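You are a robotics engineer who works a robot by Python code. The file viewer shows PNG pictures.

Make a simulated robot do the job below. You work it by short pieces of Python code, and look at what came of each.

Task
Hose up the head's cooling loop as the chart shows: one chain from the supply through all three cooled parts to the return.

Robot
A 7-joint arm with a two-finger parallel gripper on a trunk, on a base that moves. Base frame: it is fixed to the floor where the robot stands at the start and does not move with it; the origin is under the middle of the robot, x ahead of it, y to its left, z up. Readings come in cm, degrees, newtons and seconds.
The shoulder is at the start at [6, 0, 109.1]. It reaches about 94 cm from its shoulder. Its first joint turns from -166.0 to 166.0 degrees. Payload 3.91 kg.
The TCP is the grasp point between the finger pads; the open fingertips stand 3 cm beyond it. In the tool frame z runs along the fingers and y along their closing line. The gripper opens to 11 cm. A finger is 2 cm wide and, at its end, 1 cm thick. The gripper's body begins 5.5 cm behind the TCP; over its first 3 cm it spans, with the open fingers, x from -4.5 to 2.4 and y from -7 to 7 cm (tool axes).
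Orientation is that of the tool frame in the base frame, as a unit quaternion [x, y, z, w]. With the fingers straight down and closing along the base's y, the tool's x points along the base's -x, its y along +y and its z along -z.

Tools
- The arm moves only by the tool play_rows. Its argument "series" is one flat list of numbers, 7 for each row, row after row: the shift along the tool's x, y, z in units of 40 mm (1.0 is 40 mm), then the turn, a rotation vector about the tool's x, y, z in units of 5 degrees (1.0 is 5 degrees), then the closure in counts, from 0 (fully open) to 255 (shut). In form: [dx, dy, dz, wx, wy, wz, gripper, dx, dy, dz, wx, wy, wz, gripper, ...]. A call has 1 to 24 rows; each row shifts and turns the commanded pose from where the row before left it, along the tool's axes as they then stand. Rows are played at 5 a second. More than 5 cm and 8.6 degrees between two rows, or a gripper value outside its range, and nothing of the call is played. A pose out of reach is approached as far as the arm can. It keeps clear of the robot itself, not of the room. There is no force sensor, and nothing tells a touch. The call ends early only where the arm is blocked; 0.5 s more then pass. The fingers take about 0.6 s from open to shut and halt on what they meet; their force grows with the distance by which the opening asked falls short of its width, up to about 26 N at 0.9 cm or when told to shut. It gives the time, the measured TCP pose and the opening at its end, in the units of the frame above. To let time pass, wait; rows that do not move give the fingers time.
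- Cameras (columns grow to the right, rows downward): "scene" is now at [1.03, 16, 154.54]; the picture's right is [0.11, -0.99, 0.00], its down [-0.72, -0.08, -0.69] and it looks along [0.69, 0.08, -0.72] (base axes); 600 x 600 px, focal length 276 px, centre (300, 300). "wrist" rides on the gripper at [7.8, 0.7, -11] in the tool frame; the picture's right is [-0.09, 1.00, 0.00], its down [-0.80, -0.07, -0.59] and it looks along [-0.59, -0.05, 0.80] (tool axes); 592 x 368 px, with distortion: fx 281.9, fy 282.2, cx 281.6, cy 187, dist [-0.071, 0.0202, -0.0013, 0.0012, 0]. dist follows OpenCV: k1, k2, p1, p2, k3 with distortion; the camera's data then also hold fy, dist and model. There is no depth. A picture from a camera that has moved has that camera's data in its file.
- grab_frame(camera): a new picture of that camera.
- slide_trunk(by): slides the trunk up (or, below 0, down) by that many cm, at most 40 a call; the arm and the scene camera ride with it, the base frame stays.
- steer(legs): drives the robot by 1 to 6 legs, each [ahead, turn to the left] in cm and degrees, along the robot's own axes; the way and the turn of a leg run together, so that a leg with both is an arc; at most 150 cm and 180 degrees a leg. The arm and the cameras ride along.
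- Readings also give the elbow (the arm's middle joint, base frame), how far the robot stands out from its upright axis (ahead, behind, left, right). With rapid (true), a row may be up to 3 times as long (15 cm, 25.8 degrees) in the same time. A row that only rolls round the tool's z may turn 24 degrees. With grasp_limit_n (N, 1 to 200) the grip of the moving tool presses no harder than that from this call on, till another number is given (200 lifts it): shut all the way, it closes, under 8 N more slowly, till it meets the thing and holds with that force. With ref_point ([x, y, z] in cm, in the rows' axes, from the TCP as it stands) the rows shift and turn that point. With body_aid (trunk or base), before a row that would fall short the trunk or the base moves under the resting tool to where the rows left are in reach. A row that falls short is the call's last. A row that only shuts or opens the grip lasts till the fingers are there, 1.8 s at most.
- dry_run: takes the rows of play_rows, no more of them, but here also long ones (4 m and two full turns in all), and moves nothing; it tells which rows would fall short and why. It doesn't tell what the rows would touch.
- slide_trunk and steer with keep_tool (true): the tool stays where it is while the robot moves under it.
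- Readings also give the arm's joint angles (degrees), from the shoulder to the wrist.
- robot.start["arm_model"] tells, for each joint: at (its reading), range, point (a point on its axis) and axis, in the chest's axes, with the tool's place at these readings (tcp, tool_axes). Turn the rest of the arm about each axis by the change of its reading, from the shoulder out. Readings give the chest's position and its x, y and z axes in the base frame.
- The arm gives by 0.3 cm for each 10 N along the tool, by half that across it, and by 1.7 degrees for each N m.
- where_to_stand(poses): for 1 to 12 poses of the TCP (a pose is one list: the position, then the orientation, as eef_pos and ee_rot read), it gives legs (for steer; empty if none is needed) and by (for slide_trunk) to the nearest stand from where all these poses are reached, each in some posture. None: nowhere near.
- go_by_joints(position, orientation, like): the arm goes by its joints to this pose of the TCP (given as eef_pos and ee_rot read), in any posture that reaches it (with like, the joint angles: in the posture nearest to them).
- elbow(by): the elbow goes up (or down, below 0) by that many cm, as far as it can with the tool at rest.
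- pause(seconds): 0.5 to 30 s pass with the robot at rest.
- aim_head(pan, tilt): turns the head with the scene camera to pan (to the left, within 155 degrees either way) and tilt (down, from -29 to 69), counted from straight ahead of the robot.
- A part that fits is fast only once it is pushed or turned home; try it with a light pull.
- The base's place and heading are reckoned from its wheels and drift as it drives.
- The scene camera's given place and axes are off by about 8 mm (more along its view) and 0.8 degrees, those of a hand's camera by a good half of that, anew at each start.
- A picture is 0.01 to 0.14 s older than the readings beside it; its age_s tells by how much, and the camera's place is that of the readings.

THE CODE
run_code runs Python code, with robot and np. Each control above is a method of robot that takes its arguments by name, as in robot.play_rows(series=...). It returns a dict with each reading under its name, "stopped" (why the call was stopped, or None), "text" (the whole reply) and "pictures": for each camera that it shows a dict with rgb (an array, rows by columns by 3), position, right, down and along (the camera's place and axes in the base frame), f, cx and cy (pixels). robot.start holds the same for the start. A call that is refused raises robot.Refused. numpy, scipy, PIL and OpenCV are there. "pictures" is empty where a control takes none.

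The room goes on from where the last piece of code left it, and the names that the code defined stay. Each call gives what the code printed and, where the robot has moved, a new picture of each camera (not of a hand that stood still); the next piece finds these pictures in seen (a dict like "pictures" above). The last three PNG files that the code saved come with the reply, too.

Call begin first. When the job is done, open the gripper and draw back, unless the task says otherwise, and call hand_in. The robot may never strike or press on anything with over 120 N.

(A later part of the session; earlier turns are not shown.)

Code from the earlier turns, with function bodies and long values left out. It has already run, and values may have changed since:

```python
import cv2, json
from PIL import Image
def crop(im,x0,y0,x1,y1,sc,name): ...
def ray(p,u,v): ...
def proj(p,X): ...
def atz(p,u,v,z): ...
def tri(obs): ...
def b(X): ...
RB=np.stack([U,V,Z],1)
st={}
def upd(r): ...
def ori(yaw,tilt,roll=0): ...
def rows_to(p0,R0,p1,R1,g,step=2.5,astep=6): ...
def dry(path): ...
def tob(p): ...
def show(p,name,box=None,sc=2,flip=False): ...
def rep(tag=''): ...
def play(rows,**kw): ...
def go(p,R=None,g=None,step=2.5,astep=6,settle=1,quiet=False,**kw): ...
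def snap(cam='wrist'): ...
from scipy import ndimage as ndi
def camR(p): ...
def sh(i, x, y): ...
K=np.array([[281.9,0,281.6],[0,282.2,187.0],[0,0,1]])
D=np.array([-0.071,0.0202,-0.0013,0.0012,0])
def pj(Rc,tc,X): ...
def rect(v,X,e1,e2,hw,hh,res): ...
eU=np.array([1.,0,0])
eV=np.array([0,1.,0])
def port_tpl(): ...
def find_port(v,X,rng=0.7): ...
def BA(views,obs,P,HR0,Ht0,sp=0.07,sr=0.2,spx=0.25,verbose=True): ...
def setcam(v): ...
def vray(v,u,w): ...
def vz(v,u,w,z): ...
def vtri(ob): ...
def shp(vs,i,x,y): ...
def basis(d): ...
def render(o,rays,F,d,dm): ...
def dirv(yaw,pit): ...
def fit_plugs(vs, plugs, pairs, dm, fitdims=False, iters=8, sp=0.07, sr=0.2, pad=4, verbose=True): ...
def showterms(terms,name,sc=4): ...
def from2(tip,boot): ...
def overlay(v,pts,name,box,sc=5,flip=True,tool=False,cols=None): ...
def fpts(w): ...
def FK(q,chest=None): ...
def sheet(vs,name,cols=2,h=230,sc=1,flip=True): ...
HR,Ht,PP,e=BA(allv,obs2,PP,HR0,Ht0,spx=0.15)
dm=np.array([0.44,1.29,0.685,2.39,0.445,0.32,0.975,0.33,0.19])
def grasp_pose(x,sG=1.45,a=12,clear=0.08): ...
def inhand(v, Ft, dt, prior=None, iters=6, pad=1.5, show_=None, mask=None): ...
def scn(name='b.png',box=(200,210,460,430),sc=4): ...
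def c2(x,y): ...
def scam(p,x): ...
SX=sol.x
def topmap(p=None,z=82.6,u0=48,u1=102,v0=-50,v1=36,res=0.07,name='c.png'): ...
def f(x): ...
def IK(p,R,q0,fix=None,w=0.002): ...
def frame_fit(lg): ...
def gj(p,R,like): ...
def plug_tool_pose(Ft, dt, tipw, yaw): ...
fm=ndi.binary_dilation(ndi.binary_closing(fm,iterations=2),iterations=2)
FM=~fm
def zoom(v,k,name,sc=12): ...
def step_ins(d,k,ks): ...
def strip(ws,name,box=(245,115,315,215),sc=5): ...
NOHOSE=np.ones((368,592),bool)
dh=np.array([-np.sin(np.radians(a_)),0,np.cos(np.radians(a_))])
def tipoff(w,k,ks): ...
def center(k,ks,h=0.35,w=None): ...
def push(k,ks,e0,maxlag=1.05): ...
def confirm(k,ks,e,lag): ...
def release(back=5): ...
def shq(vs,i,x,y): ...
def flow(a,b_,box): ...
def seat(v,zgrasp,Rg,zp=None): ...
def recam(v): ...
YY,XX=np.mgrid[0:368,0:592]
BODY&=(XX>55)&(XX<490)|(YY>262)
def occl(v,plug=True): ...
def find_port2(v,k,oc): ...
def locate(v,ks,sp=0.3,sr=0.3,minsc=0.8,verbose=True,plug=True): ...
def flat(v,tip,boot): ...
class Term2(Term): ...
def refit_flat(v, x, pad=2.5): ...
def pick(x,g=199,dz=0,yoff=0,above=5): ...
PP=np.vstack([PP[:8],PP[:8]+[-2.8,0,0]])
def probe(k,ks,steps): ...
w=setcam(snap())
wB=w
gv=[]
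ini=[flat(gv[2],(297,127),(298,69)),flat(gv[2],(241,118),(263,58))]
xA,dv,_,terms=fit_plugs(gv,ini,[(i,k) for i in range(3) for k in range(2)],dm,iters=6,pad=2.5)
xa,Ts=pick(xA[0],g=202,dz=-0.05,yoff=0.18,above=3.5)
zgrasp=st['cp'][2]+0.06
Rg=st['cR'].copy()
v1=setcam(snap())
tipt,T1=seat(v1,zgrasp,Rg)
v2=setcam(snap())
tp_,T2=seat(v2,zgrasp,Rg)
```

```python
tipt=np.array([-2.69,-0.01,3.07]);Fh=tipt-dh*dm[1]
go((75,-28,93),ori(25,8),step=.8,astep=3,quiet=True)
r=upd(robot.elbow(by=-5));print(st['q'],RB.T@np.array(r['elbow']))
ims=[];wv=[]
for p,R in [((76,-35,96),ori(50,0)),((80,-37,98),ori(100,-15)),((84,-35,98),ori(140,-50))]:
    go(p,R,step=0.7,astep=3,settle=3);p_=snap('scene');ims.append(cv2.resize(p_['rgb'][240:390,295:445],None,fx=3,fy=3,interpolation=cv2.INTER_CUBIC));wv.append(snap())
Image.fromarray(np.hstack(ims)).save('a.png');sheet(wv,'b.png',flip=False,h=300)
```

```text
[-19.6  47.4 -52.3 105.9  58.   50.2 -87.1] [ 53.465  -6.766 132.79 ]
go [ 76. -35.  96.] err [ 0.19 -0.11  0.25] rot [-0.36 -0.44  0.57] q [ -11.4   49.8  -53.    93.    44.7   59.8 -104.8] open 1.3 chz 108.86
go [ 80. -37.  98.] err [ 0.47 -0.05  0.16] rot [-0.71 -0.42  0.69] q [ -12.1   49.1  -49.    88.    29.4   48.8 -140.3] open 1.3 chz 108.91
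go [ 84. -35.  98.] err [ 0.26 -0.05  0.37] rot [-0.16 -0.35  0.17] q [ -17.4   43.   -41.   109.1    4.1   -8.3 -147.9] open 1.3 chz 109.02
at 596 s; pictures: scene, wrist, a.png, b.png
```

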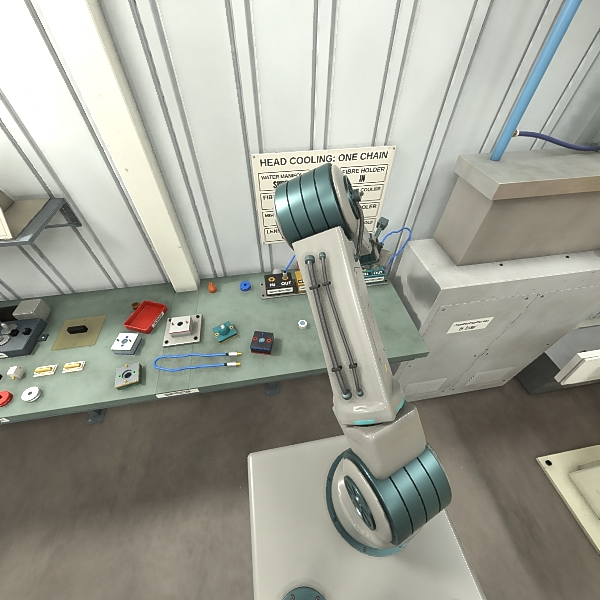

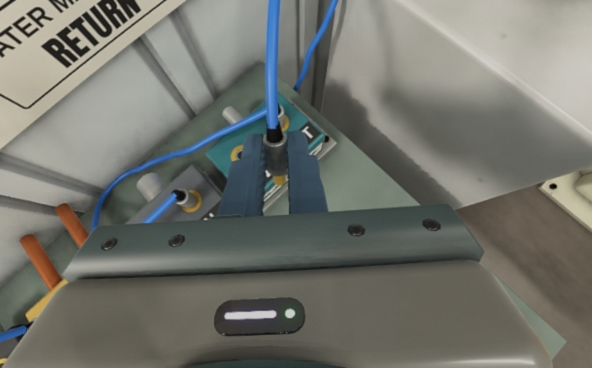

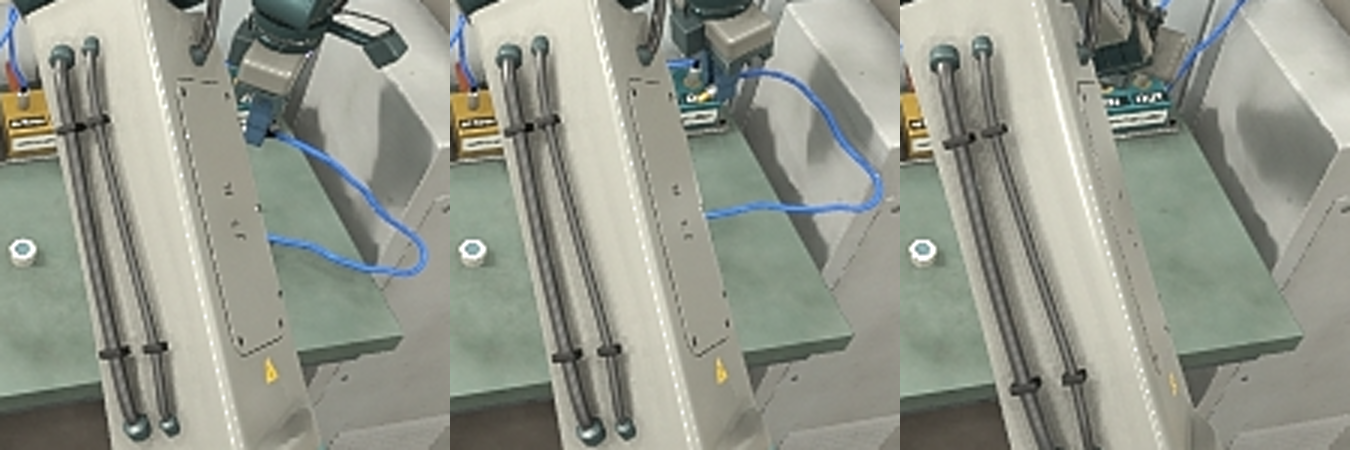

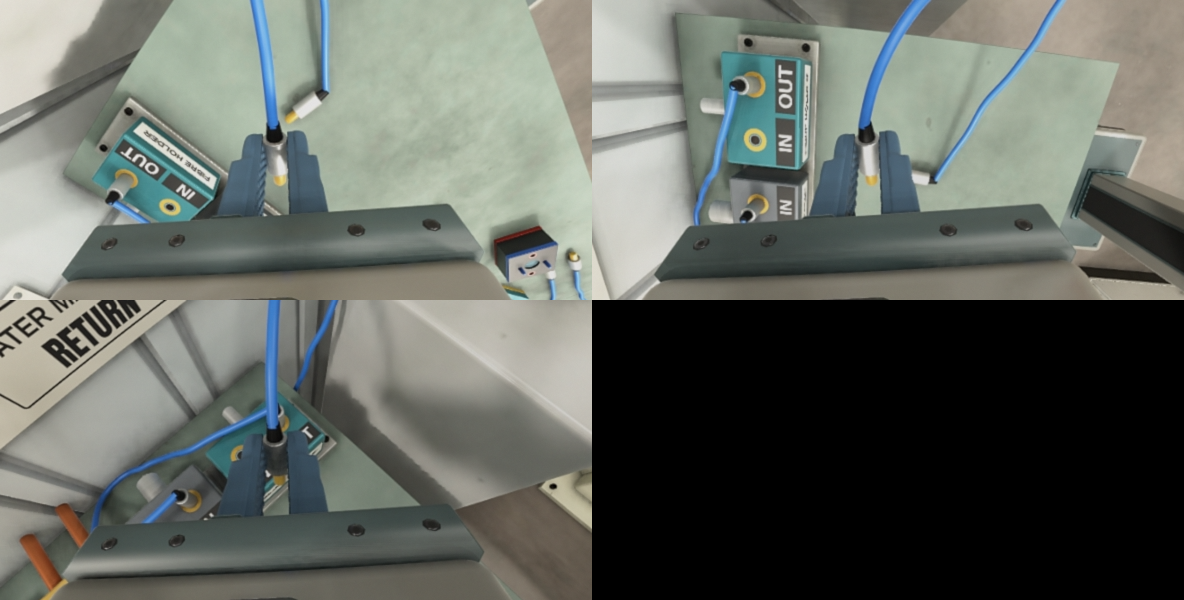

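```python
w0=setcam(snap())
go((81,-34,105),ori(130,-40),step=0.6,astep=2,settle=3)
w=setcam(snap());show(w0,'a.png',(180,0,430,200),4);show(w,'b.png',(150,0,450,220),4)
```

```text
go [ 81. -34. 105.] err [0.21 0.05 0.3 ] rot [-0.08 -0.3   0.37] q [ -23.9   34.6  -48.4  105.7    4.1   16.  -144.4] open 1.3 chz 109.02
at 603 s; pictures: scene, wrist, a.png, b.png
```

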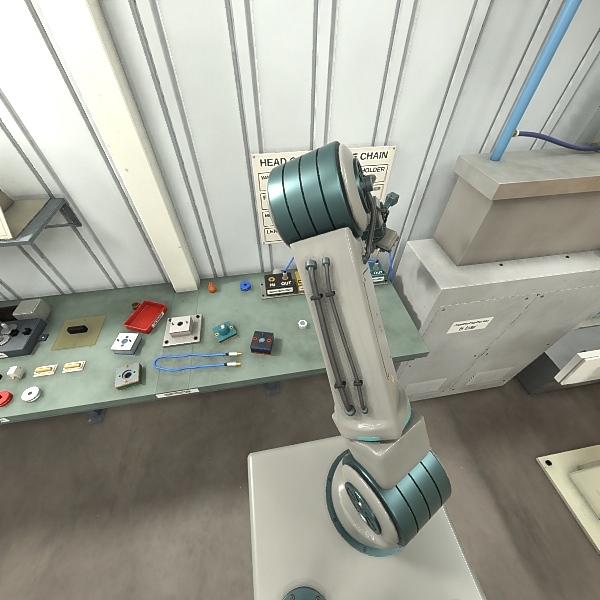

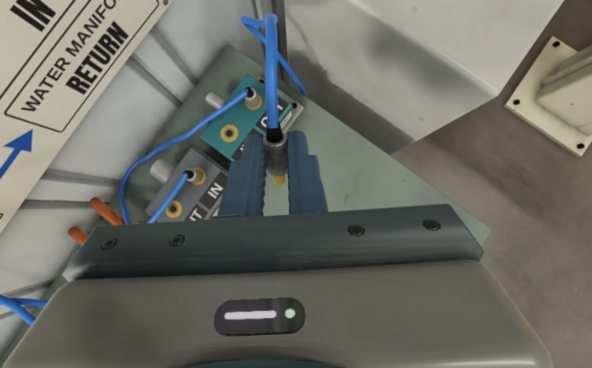

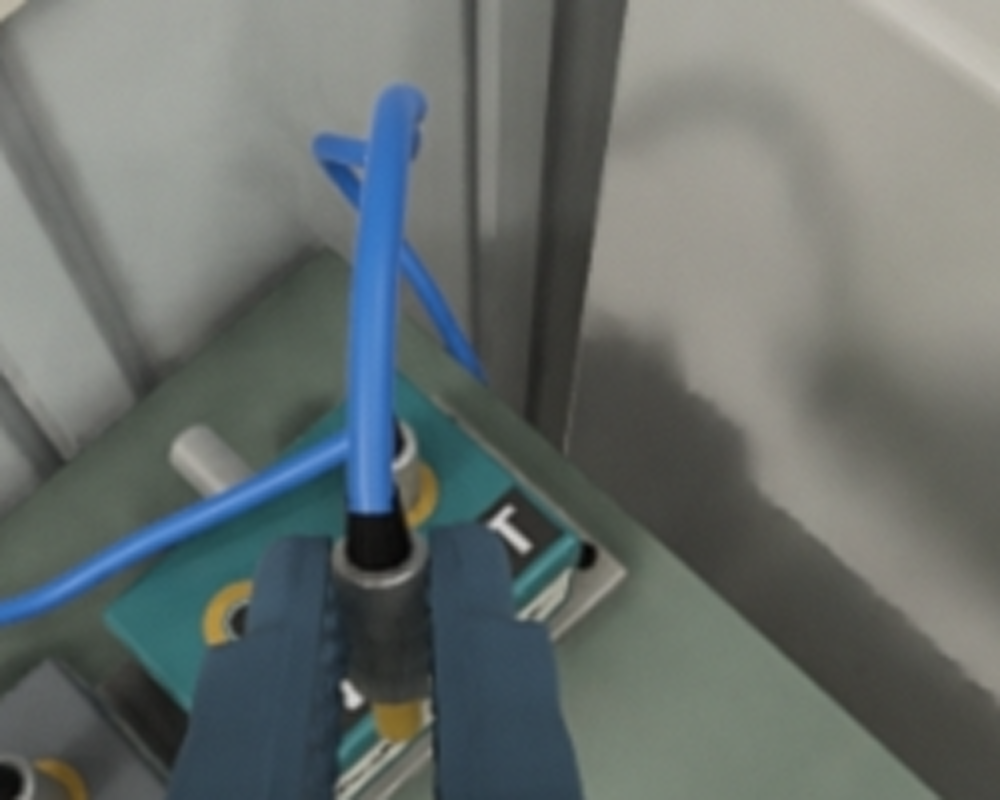

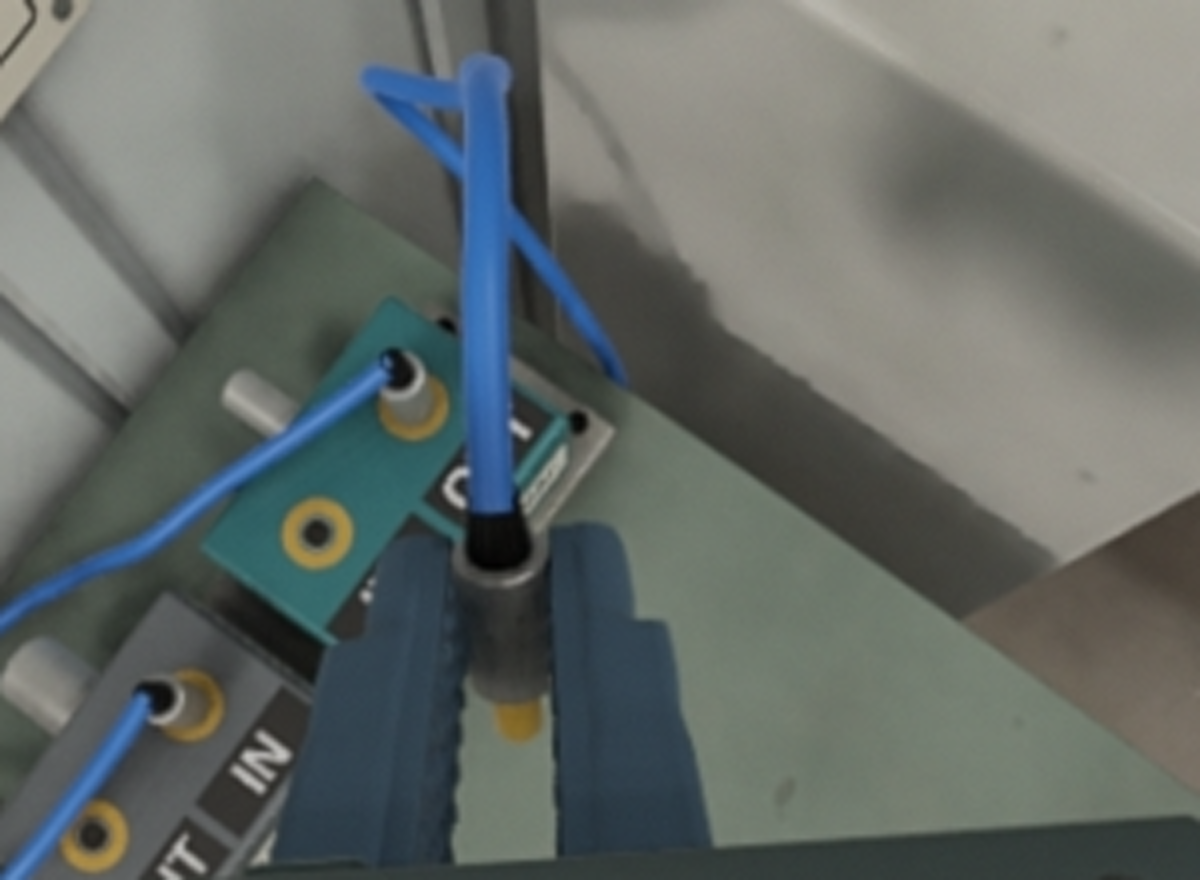

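```python
path=[((79,-37,115),ori(128,-38)),((78,-37,131),ori(128,-38))]
r=dry(path)
wv=[]
if 'every row' in r['text']:
    for p,R in path:
        go(p,R,step=0.6,astep=2,settle=3);wv.append(snap());print(RB.T@np.array(st['r']['elbow']))
    sheet(wv,'b.png',flip=False,h=300)
```

```text
every row is in reach
go [ 79. -37. 115.] err [0.39 0.02 0.2 ] rot [-0.59 -0.4   0.54] q [ -23.7   25.7  -52.4   99.2    0.7   30.4 -147.9] open 1.3 chz 108.97
[ 42.995  -9.124 142.17 ]
go [ 78. -37. 131.] err [0.03 0.01 0.39] rot [-0.59 -0.4   0.54] q [ -24.6   18.7  -55.6   80.    -2.    54.  -151.8] open 1.3 chz 108.86
[ 39.289 -10.689 144.21 ]
at 614 s; pictures: scene, wrist, b.png
```

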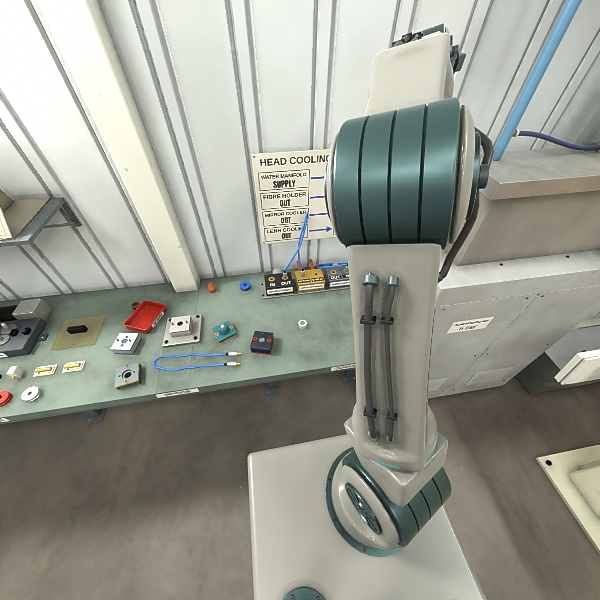

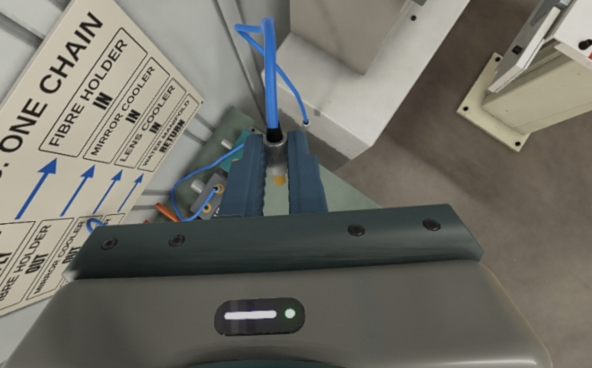

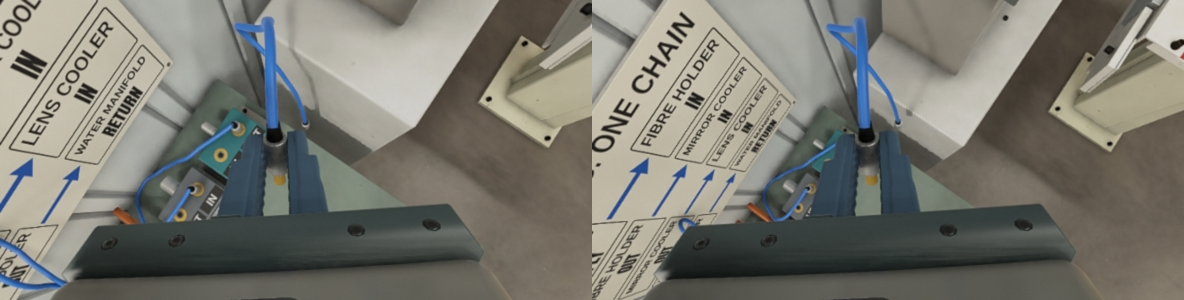

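```python
go((74,-24,130),ori(95,-15),step=0.6,astep=2,settle=2)
qq=st['q'].copy()
for q3 in range(-40,100,15):
    qq,e=IK(st['cp'],st['cR'],qq,fix=(2,q3));
    mid=max(np.linalg.norm(FK(st['q']*(1-t)+qq*t)[0]-st['cp']) for t in (.25,.5,.75))
    print(np.round(qq,1),round(e,2),FK(qq)[2][3],round(mid,1))
```

```text
go [ 74. -24. 130.] err [0.18 0.13 0.12] rot [-0.65 -0.46  0.78] q [ -33.6   23.8  -59.9   71.6    6.8   88.1 -117.3] open 1.3 chz 108.86
[ -21.9   19.1  -40.    71.3   -1.9   88.6 -110.2] 0.0 [ 39.812 -10.582 143.815] 0.3
[ -11.9   17.1  -25.    71.3   -7.3   88.9 -106.2] 0.0 [ 39.332 -12.584 144.165] 0.9
[  -1.2   16.2  -10.    71.3  -11.9   89.5 -102.8] 0.0 [ 39.035 -14.366 144.321] 1.6
[  9.7  16.    5.   71.3 -16.2  90.3 -99.6] 0.0 [ 38.859 -16.072 144.341] 2.4
[ 20.5  16.7  20.   71.3 -20.6  91.4 -96.4] 0.0 [ 38.787 -17.831 144.233] 3.4
[ 30.8  18.3  35.   71.3 -25.4  92.8 -92.9] 0.0 [ 38.838 -19.786 143.956] 4.5
[ 40.1  21.2  50.   71.3 -31.2  95.  -88.9] 0.0 [ 39.085 -22.108 143.406] 6.0
[ 47.5  25.9  65.   71.3 -38.5  98.4 -84. ] 0.0 [ 39.705 -24.98  142.351] 8.0
[ 52.1  33.   80.   71.3 -47.9 103.9 -78. ] 0.0 [ 41.041 -28.442 140.38 ] 10.9
[ 52.8  42.7  95.   71.3 -59.8 112.4 -71.5] 0.0 [ 43.542 -31.988 137.015] 14.7
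at 620 s; pictures: scene, wrist
```

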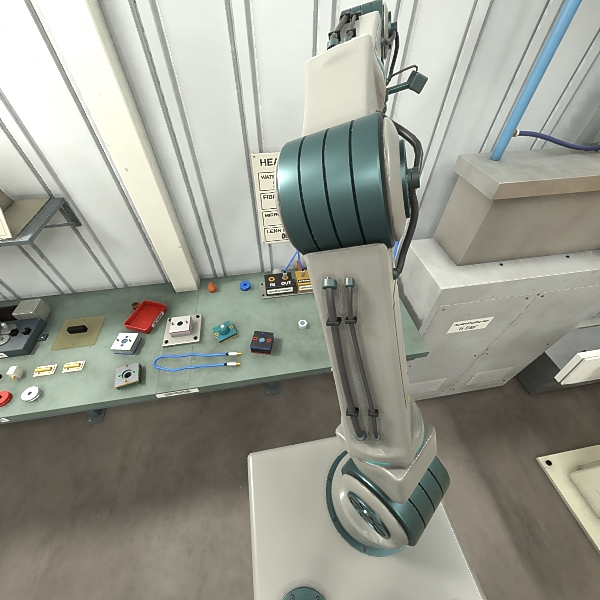

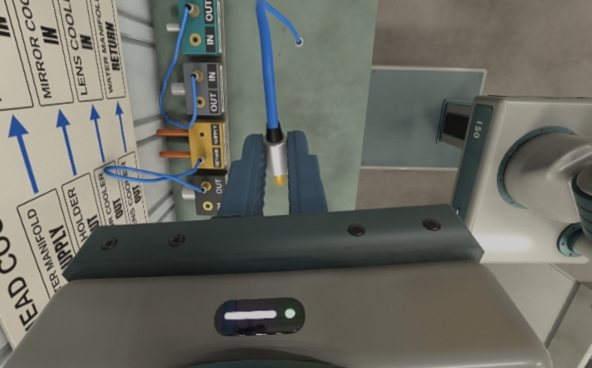

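```python
gj(st['cp'],st['cR'],[25,17.3,27,71.3,-23,92,-95])
r=upd(robot.elbow(by=-4));print(st['q'],RB.T@np.array(r['elbow']))
upd(robot.pause(seconds=3))
p=scn(box=(270,190,450,390),sc=4);w=setcam(snap())
```

```text
gj err [0.011 0.081 0.01 ] [-0.043 -0.37   0.263] [ 23.4  16.6  23.9  71.7 -21.7  91.2 -95.7] 1.3 [22.96, -5.79, 108.85]
[ 52.6  32.3  79.6  71.9 -47.3 103.  -78.3] [ 40.745 -28.269 140.75 ]
at 628 s; pictures: scene, wrist, b.png
```

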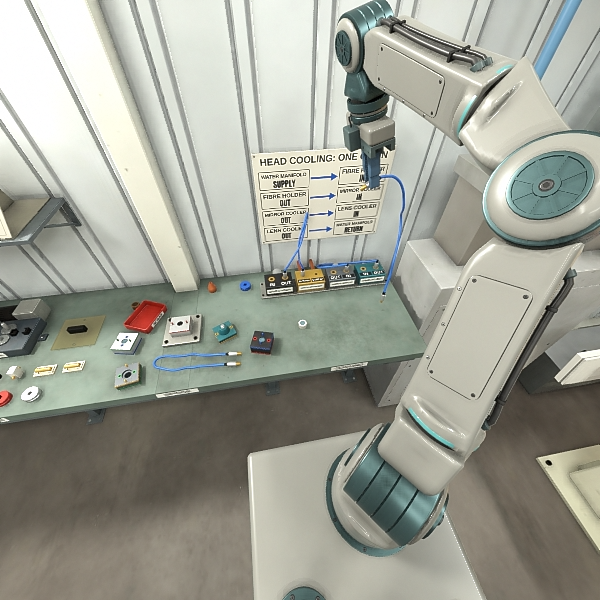

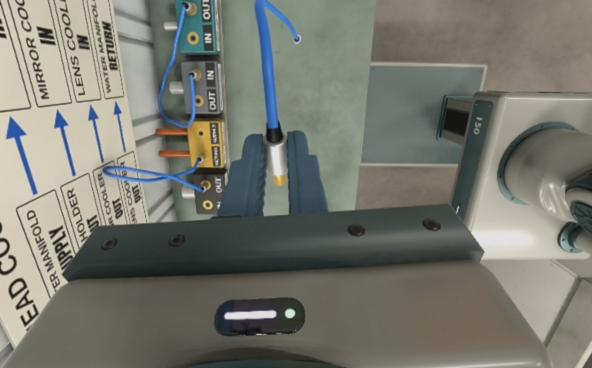

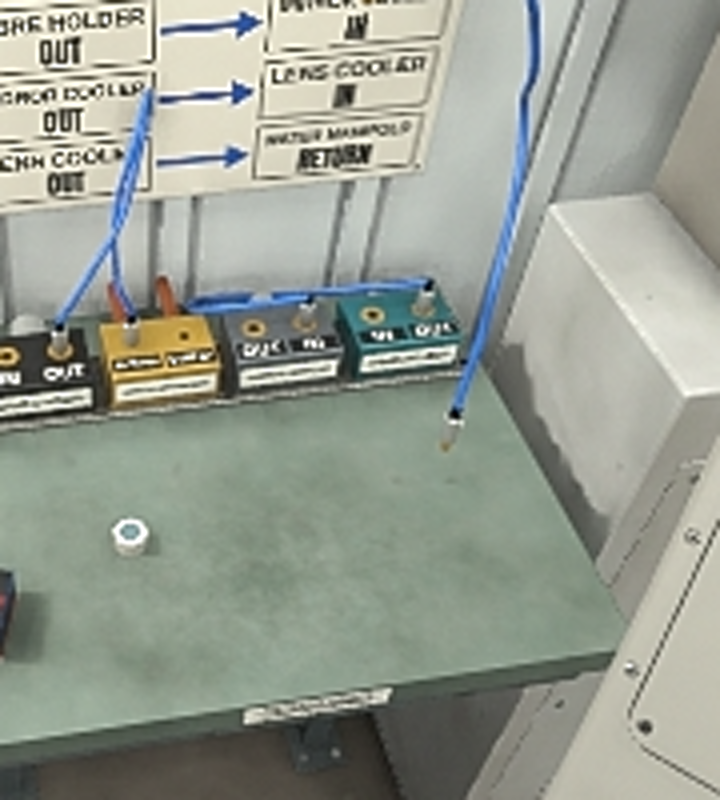

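```python
def wcam(v): return dict(position=v['tc'],right=v['Rc'][:,0],down=v['Rc'][:,1],along=v['Rc'][:,2],f=K[0,0],fy=K[1,1],cx=K[0,2],cy=K[1,2],dist=D)
X,e_=tri([(scam(p,SX),383.6,293.5),(wcam(w),297,38)]);print(X,e_,X-st['cp'])
off=X-st['cp']
tgt=np.array([77,-30,86.5])-off;print(tgt)
go(tgt+[0,0,2],step=.5,settle=2);upd(robot.pause(seconds=3))
ims=[]
for p_,R in [(tgt+[0,0,-0.5],ori(95,-15)),(tgt+[-5,0,-6],ori(90,-8)),((67,-20,104),ori(80,0))]:
    go(p_,R,step=0.5,astep=2,settle=3);s_=snap('scene');ims.append(cv2.resize(s_['rgb'][230:390,285:440],None,fx=3,fy=3,interpolation=cv2.INTER_CUBIC))
Image.fromarray(np.hstack(ims)).save('a.png')
```

```text
[ 71.989 -34.585  93.431] [array([-0.1, -0. ]), array([ 0. , -0.1])] [ -2.011 -10.585 -36.569]
[ 79.011 -19.415 123.069]
go [ 79.01 -19.42 125.07] err [-0.11  0.1  -0.14] rot [-0.04 -0.37  0.26] q [ 39.6  38.2  72.8  69.3 -51.  100.7 -72.2] open 1.3 chz 108.89
go [ 79.01 -19.42 122.57] err [-0.17 -0.05  0.14] rot [-0.04 -0.37  0.26] q [ 41.6  39.4  74.1  73.6 -51.9  98.  -69.9] open 1.3 chz 108.89
go [ 74.01 -19.42 117.07] err [-0.05 -0.04 -0.11] rot [-0.27 -0.   -0.04] q [ 54.2  37.8  79.4  90.3 -44.7  87.2 -61.1] open 1.3 chz 108.94
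go [ 67. -20. 104.] err [ 0.01 -0.08 -0.07] rot [-0.08 -0.57  0.15] q [ 67.5  40.3  79.5 116.1 -45.5  63.4 -46.4] open 1.3 chz 108.89
at 648 s; pictures: scene, wrist, a.png
```

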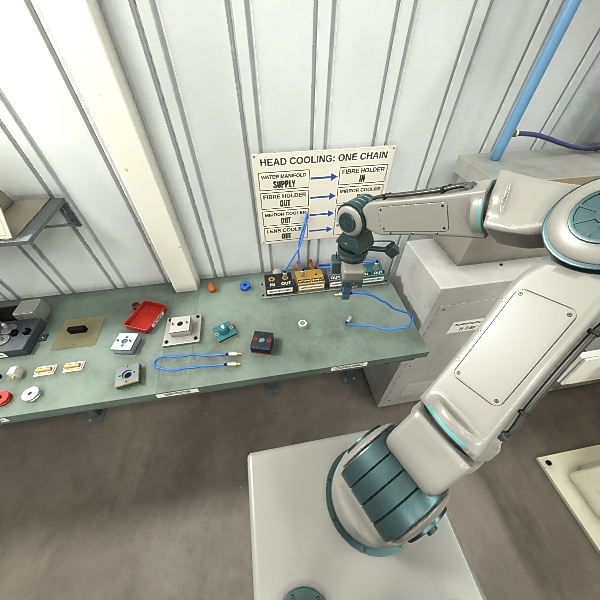

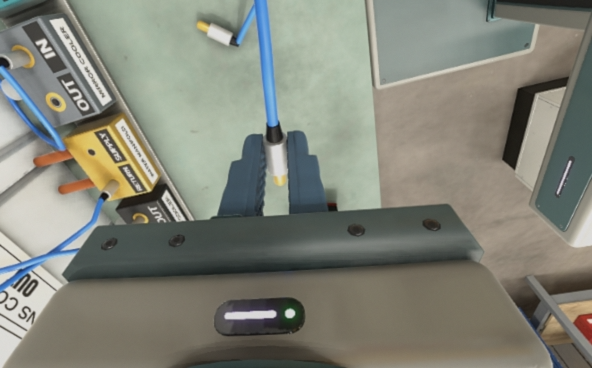

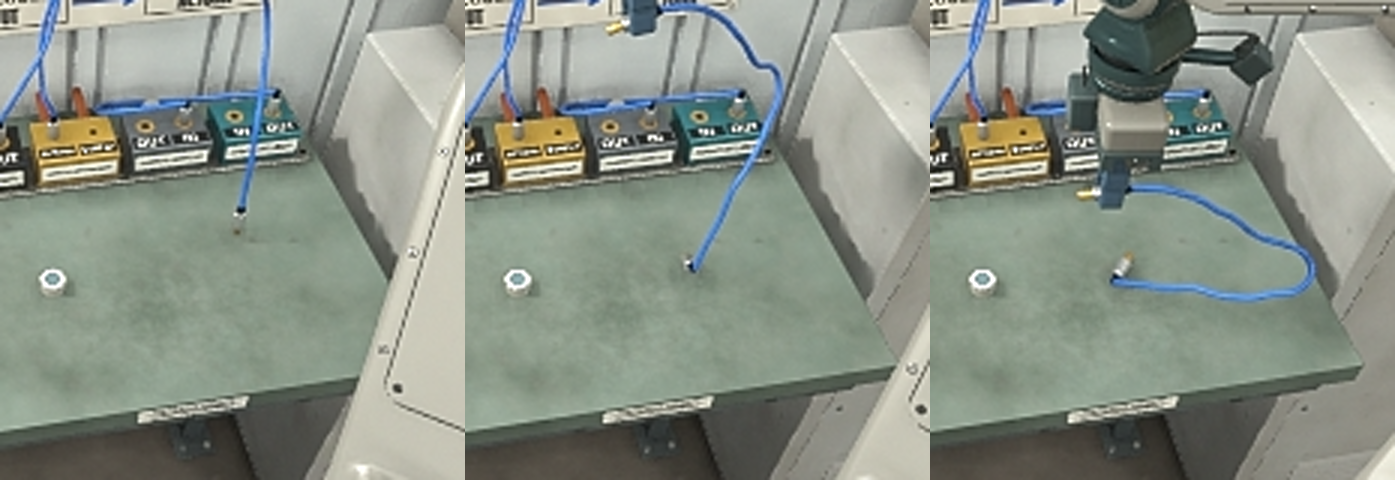

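```python
go((64.5,-18,92),ori(88,10),step=0.6,astep=2,settle=2)
go((64.5,-18,85.3),ori(88,12),step=0.5,astep=2,settle=3)
go(st['cp'],g=180,settle=4)
go(st['cp']+[0,0,7],step=1,settle=2)
go((70,-26,93),ori(20,0),step=1.5,settle=2);gv=[setcam(snap())]
go((71,-26,89.5),ori(-30,12),step=1.5,settle=2);gv.append(setcam(snap()))
sheet(gv,'a.png',flip=False)
p=scn(box=(270,220,450,390),sc=4)
```

```text
go [ 64.5 -18.   92. ] err [ 0.16 -0.01 -0.16] rot [-0.21 -0.48  0.29] q [ 64.7  52.1  69.3 125.2 -56.8  47.1 -47.6] open 1.3 chz 108.85
go [ 64.5 -18.   85.3] err [ 0.31 -0.14 -0.09] rot [-0.03 -0.39  0.25] q [ 60.5  58.6  60.2 124.6 -64.9  40.5 -44.9] open 1.3 chz 108.96
go [ 64.5 -18.   85.3] err [ 0.31 -0.16 -0.01] rot [-0.03 -0.39  0.25] q [ 60.5  58.6  60.2 124.6 -65.   40.5 -44.9] open 3.23 chz 108.96
go [ 64.5 -18.   92.3] err [ 0.46 -0.06 -0.24] rot [-0.03 -0.39  0.25] q [ 66.1  53.1  70.3 124.7 -54.8  47.3 -49.9] open 3.29 chz 108.92
go [ 70. -26.  93.] err [ 0.25  0.04 -0.09] rot [-0.12 -0.34 -0.15] q [ 54.   42.9  50.9 112.4 -46.1  47.1   3.9] open 3.29 chz 109.01
go [ 71.  -26.   89.5] err [ 0.35 -0.01 -0.16] rot [ 0.17 -0.3   0.28] q [ 36.6  36.5  27.9 118.8 -51.9  24.5  62.5] open 3.29 chz 108.97
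at 665 s; pictures: scene, wrist, a.png, b.png
```

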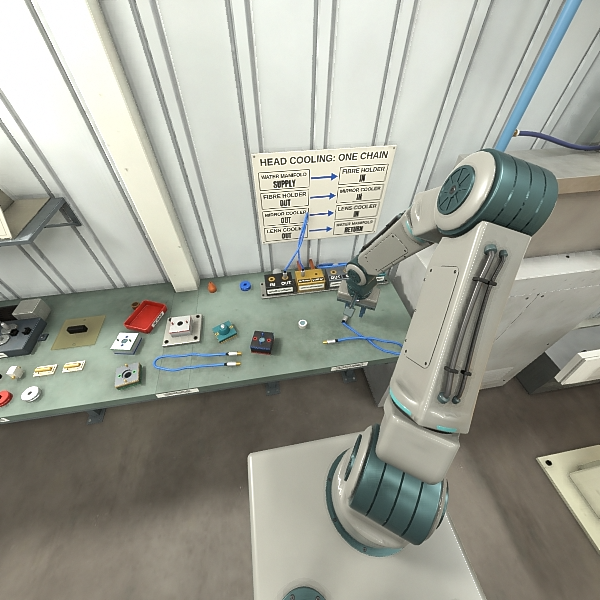

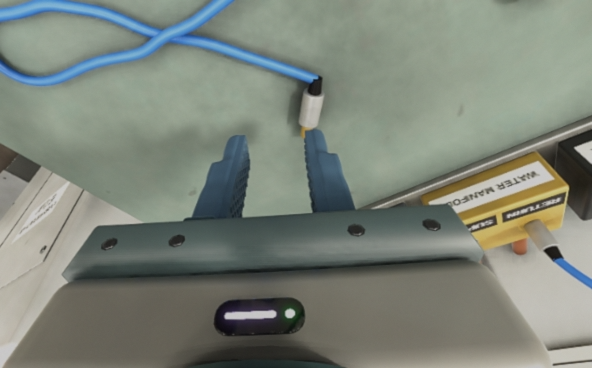

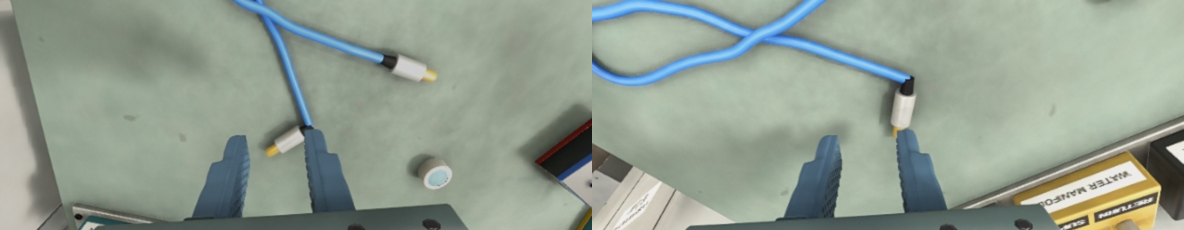

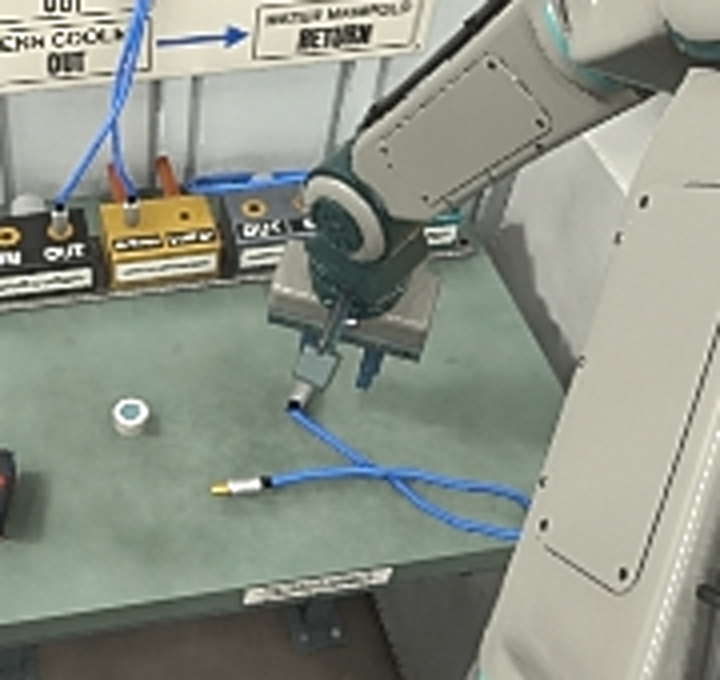

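```python
ini=flat(gv[1],(307,135),(317,78));print(ini)
go((71,-24.5,89),ori(ini[3],12),g=150,step=1.5,settle=2);v=setcam(snap())
x_,T=refit_flat(v,ini)
xx,dv,_,terms=fit_plugs([v,gv[0]],[x_],[(0,0),(1,0)],dm,iters=4,pad=2.5)
xa,Ts=pick(x_,dz=0.05,above=3.5)
go(st['cp'],g=255,settle=3);zgrasp=st['cp'][2]-0.05;Rg=st['cR'].copy()
v1=setcam(snap());tipt,T1=seat(v1,zgrasp,Rg)
go(st['cp']+[1,-0.5,3],step=.7,settle=2)
v2=setcam(snap());tp_,T2=seat(v2,zgrasp,Rg);showterms([T]+Ts+[T1,T2],'a.png',5)
```

```text
[np.float64(73.8401633767724), np.float64(-25.017524684964997), np.float64(82.67), np.float64(-39.09328944248368), np.float64(0.0)]
go [ 71.  -24.5  89. ] err [ 0.35 -0.03 -0.1 ] rot [ 0.26 -0.23 -0.01] q [ 30.   36.2  23.3 118.8 -50.8  24.4  74.1] open 4.59 chz 108.97
flat fit [ 73.644 -25.115  82.67  -39.974   0.   ] rms 4.5
plugs
 [[ 73.572 -25.029  82.869 -40.133   1.554]] 
sd [0.061 0.056 0.071 0.289 0.402] 
dev [[ 0.013  0.024  0.036  0.043  0.001 -0.063]
 [-0.013 -0.024 -0.036 -0.064  0.011  0.062]] 
rms [np.float64(3.6), np.float64(5.5)]
flat fit [ 73.745 -25.099  82.67  -40.675   0.   ] rms 7.6
go [ 72.25 -23.82  85.14] err [ 0.3   0.03 -0.03] rot [ 0.33 -0.16  0.3 ] q [ 24.2  41.3  17.6 116.2 -54.   21.2  79.8] open 2.48 chz 108.97
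flat fit [ 73.635 -25.014  82.67  -40.76    0.   ] rms 7.9
in tool [-1.273 -0.006  2.798]
go [ 72.25 -23.82  85.14] err [ 0.28 -0.16  0.01] rot [-0.2  -0.12  0.36] q [ 23.5  41.2  17.1 116.3 -54.3  21.3  80.2] open 1.26 chz 108.97
inhand F [-1.334 -0.024  2.878] tip [-2.602 -0.02   3.119] a 79.23 side 0.16 sd [0.038 0.012 0.056 0.005 0.006] rms 10.6
tip by geometry [-2.527 -0.013  3.014]
go [ 73.25 -24.32  88.14] err [ 0.18 -0.01 -0.19] rot [-0.16 -0.28  0.37] q [ 28.3  39.3  22.9 114.6 -51.4  26.3  75.8] open 1.26 chz 109.0
inhand F [-1.338 -0.026  2.894] tip [-2.605 -0.027  3.135] a 79.24 side -0.05 sd [0.039 0.011 0.057 0.004 0.006] rms 10.8
tip by geometry [-2.519 -0.019  3.012]
at 673 s; pictures: scene, wrist, a.png
```

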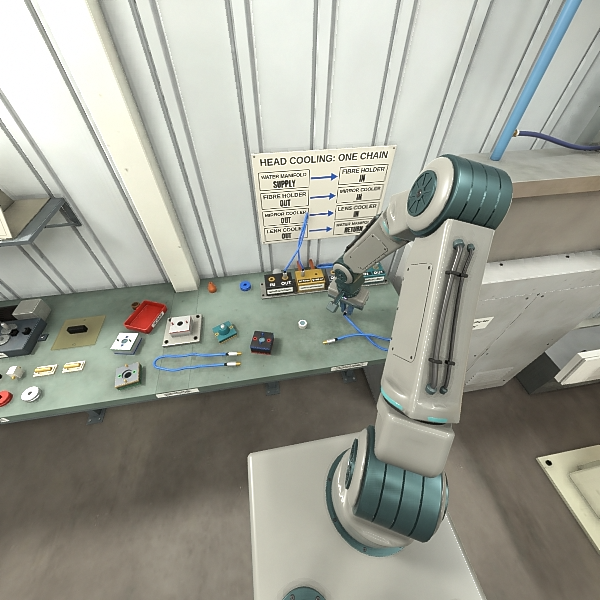

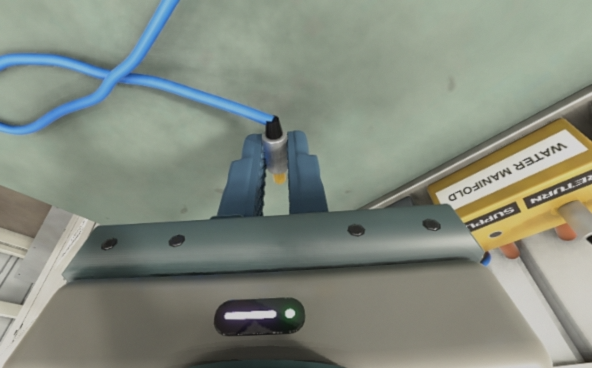

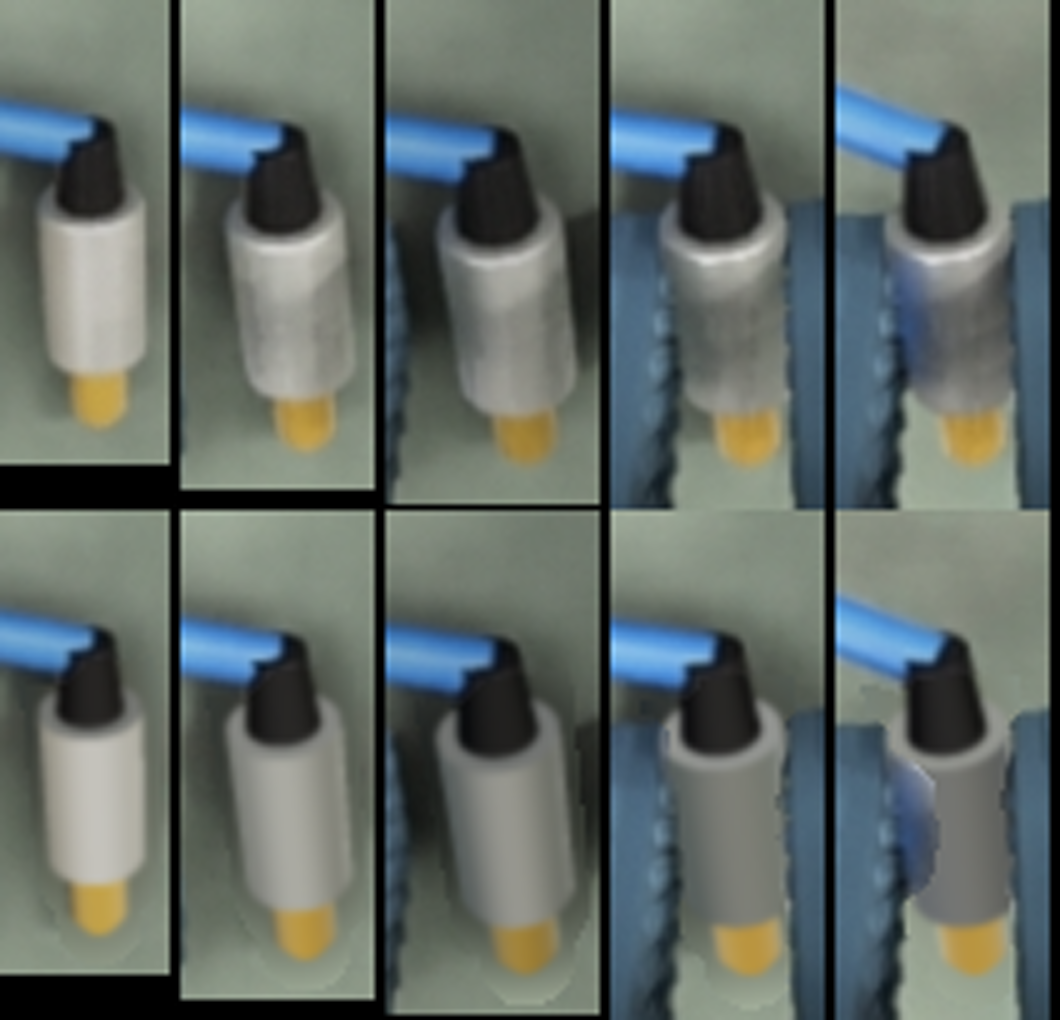

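```python
tipt=np.array([-2.54,-0.02,3.04]);Fh=tipt-dh*dm[1]
path=[((78,-27,96),ori(0,5)),((80,-29,97),ori(80,-5)),((83,-31,97),ori(135,-40))]
dry(path+[((88.7,-34,92),ori(146,-78))])
ims=[];wv=[]
for p,R in path:
    go(p,R,step=0.7,astep=4,settle=3);p_=snap('scene');ims.append(cv2.resize(p_['rgb'][240:390,295:445],None,fx=3,fy=3,interpolation=cv2.INTER_CUBIC));wv.append(snap())
Image.fromarray(np.hstack(ims)).save('a.png');sheet(wv,'b.png',flip=False,h=300)
```

```text
every row is in reach
go [ 78. -27.  96.] err [ 0.28 -0.06 -0.06] rot [-0.16 -0.35  0.49] q [ 48.1  45.1  48.3  98.3 -42.1  50.2  17.4] open 1.26 chz 108.99
go [ 80. -29.  97.] err [ 0.34 -0.08 -0.08] rot [-0.02 -0.18 -0.  ] q [ 50.   55.6  60.3  87.9 -55.8  69.7 -57.1] open 1.26 chz 108.92
go [ 83. -31.  97.] err [ 0.12 -0.03 -0.09] rot [-0.2  -0.23 -0.07] q [  47.    47.6   51.7  106.9 -100.8   52.2  -70.9] open 1.26 chz 108.96
at 685 s; pictures: scene, wrist, a.png, b.png
```

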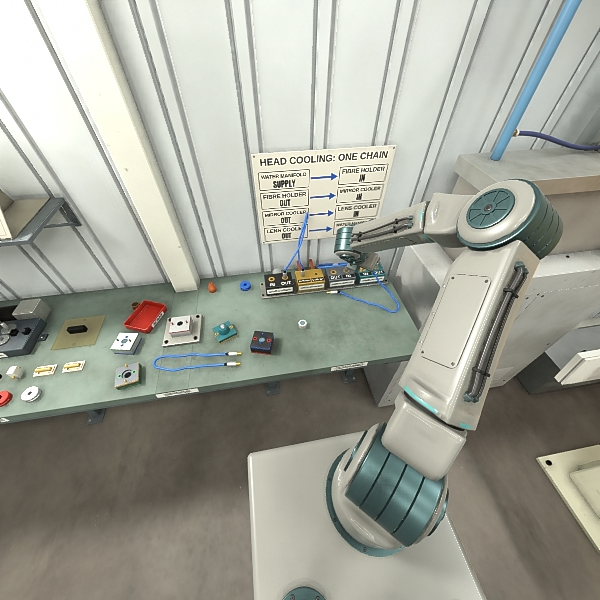

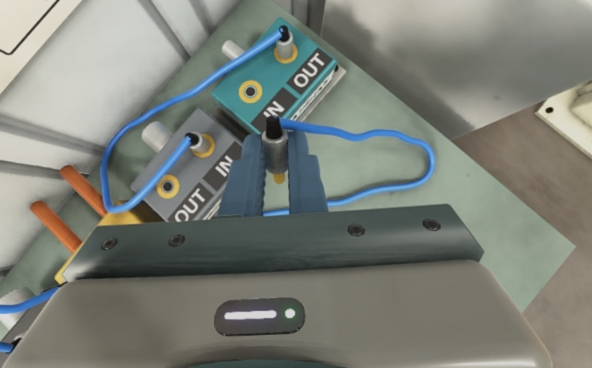

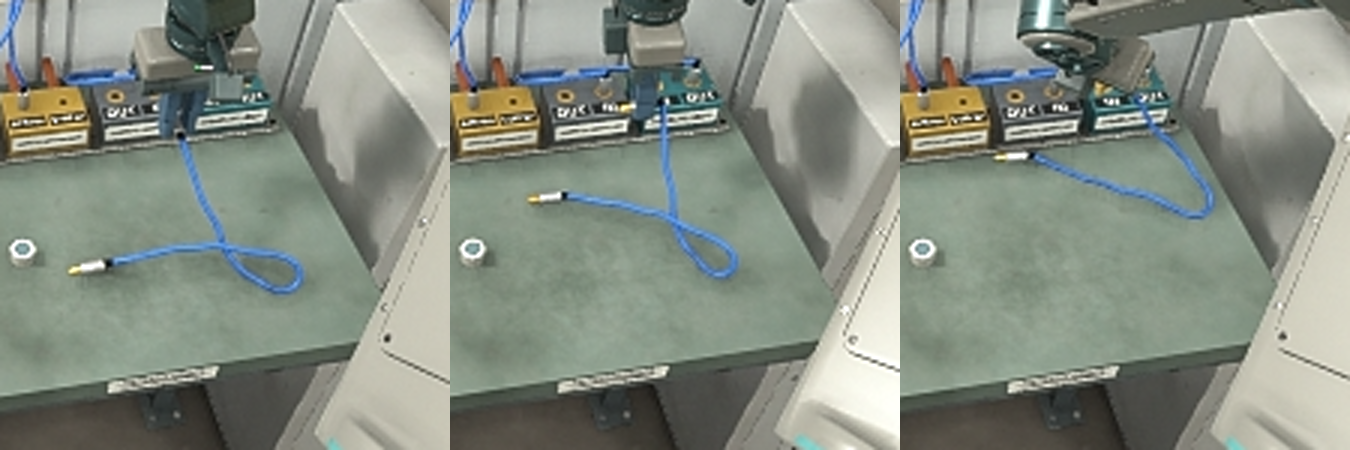

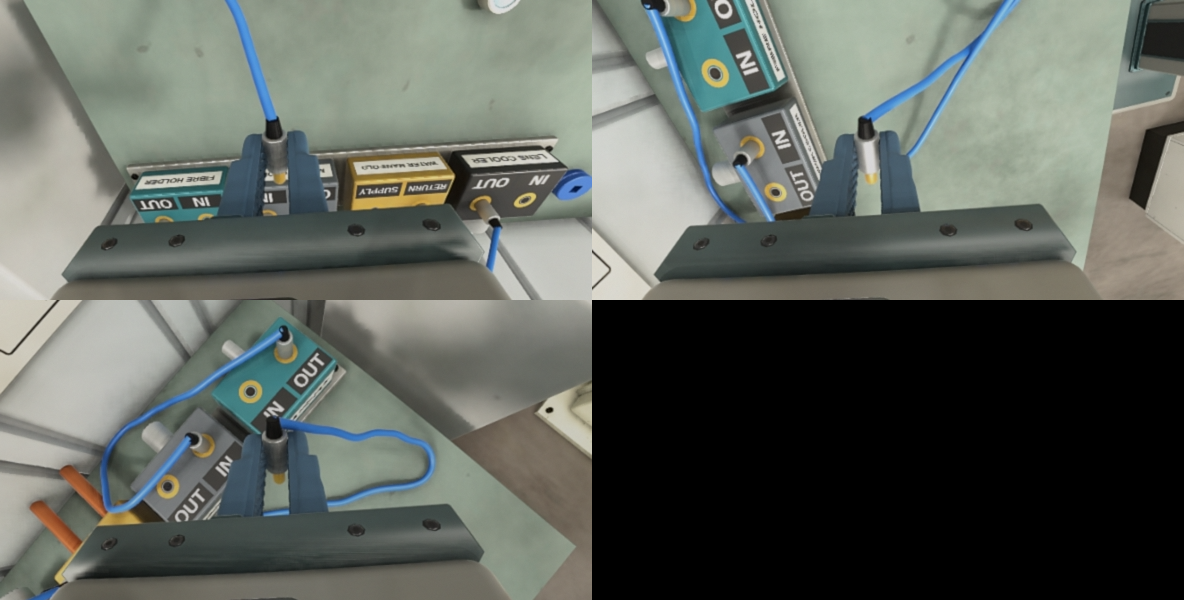

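```python
ph,Rh=plug_tool_pose(Fh,dh,PP[6]+[0,0,1.5],147)
go(ph+[-2,1,2.5],ori(144,-68),step=.7,astep=3,settle=1)
go(ph+[-0.2,0,0],Rh,step=.5,astep=2,settle=3)
w1=setcam(snap());ks=[3,4,10,11,12,13,14,15]
Rt,pt=locate(w1,ks+[6]);print(pt+Rt@tipt-PP[6])
F_,d_,T=inhand(w1,Fh,dh,pad=2.5,mask=FM&NOHOSE,prior=[1,1,.02,.3,.02])
w2,e=center(6,ks+[6],h=0.45,w=w1);locate(w2,ks+[6])
zoom(w2,6,'b.png',8)
```

```text
go [ 86.89 -33.    94.06] err [ 0.35 -0.17 -0.26] rot [-0.02 -0.56  0.28] q [  43.3   57.2   42.9  110.2 -148.8   64.6  -43.3] open 1.26 chz 108.92
go [ 88.69 -34.    91.56] err [ 0.23  0.02 -0.2 ] rot [-0.2  -0.38  0.37] q [  41.1   64.    38.1  106.6 -163.5   71.9  -37.3] open 1.26 chz 108.93
loc [(15, 0.97, 1.0), (6, 0.97, 0.49)] dev [ 0.22   0.236 -0.33  -0.136  0.093  0.241] res px 0.11
[0.02  0.237 1.17 ]
inhand F [-1.243 -0.036  2.765] tip [-2.503 -0.042  3.037] a 77.81 side -0.26 sd [0.018 0.016 0.018 0.007 0.008] rms 13.4
centre [0.071 0.041 0.589]
loc [(15, 0.99, 1.0), (6, 0.97, 0.43)] dev [ 0.292  0.277 -0.19  -0.109  0.083  0.188] res px 0.10
at 691 s; pictures: scene, wrist, b.png
```

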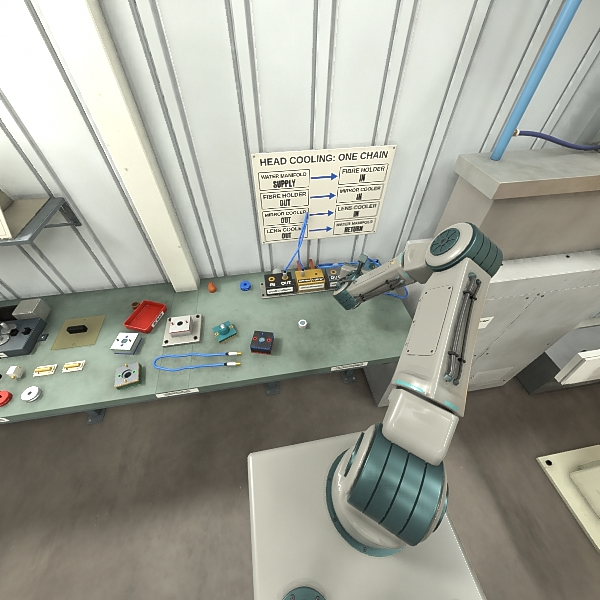

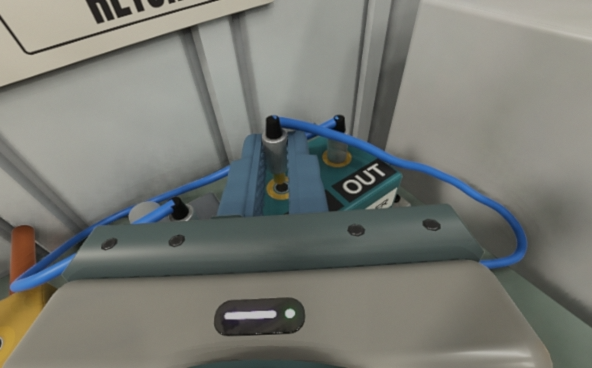

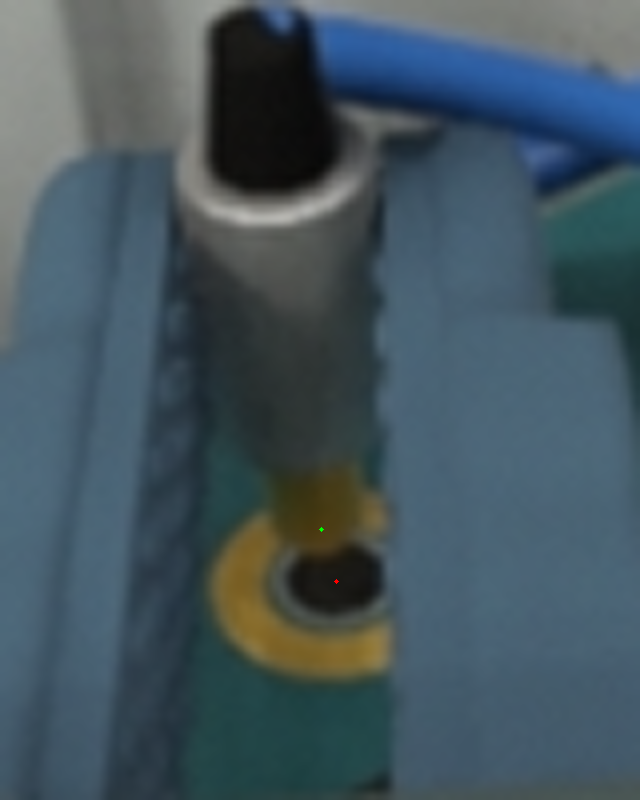

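```python
FILLED=[1,2,5,7]
def occl(v,plug=True):
    g=v['rgb'].astype(int)
    m=BODY|fm|ndi.binary_dilation((g[...,2]-g[...,0]>45)&(g[...,2]-g[...,1]>25),iterations=2)
    if plug:
        for t,r_ in [(-0.1,.45),(-0.4,.47),(-0.8,.47),(-1.3,.75),(-1.8,.75),(-2.4,.75),(-3,.75)]:
            c=pj(HR,Ht,tipt+dh*t)[0];m=m|(np.hypot(XX-c[0],(YY-c[1])/.85)<r_*16+1)
    mm=np.zeros((368,592),np.uint8);a=np.linspace(0,2*np.pi,24)
    Rc=v['cR']@HR;tc=v['cp']+(v['tp']-v['cp'])*.8+v['cR']@Ht
    if 'pt' in v: Rc,tc=v['Rc'],v['tc']
    for k in FILLED:
        P=np.array([PP[k]+[.72*np.cos(t),.72*np.sin(t),h] for t in a for h in (0,3.4)])
        uv=pj(Rc,tc,P)
        if np.abs(uv).max()<2000: cv2.fillConvexPoly(mm,cv2.convexHull(np.round(uv).astype(np.int32)),1)
    return m|(mm>0)
ks=[3,4,5,7,10,11,12,13,14,15]
for w in (w1,w2):
    locate(w,ks+[6],verbose=False);Rt,pt=locate(w,ks+[6]);print(pt+Rt@tipt-PP[6])
def tipoff(w,k,ks):
    locate(w,ks,verbose=False);Rt,pt=locate(w,ks,verbose=False);return pt+Rt@tipt-PP[k]
```

```text
loc [(7, 0.97, 0.44), (15, 0.97, 1.0), (6, 0.97, 0.49)] dev [ 0.215  0.239 -0.325 -0.138  0.066  0.261] res px 0.11
[0.017 0.24  1.175]
loc [(7, 0.98, 0.45), (15, 0.99, 1.0), (6, 0.97, 0.43)] dev [ 0.291  0.276 -0.191 -0.105  0.086  0.206] res px 0.10
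[0.071 0.041 0.588]
at 691 s; pictures: none, as the robot has not moved
```

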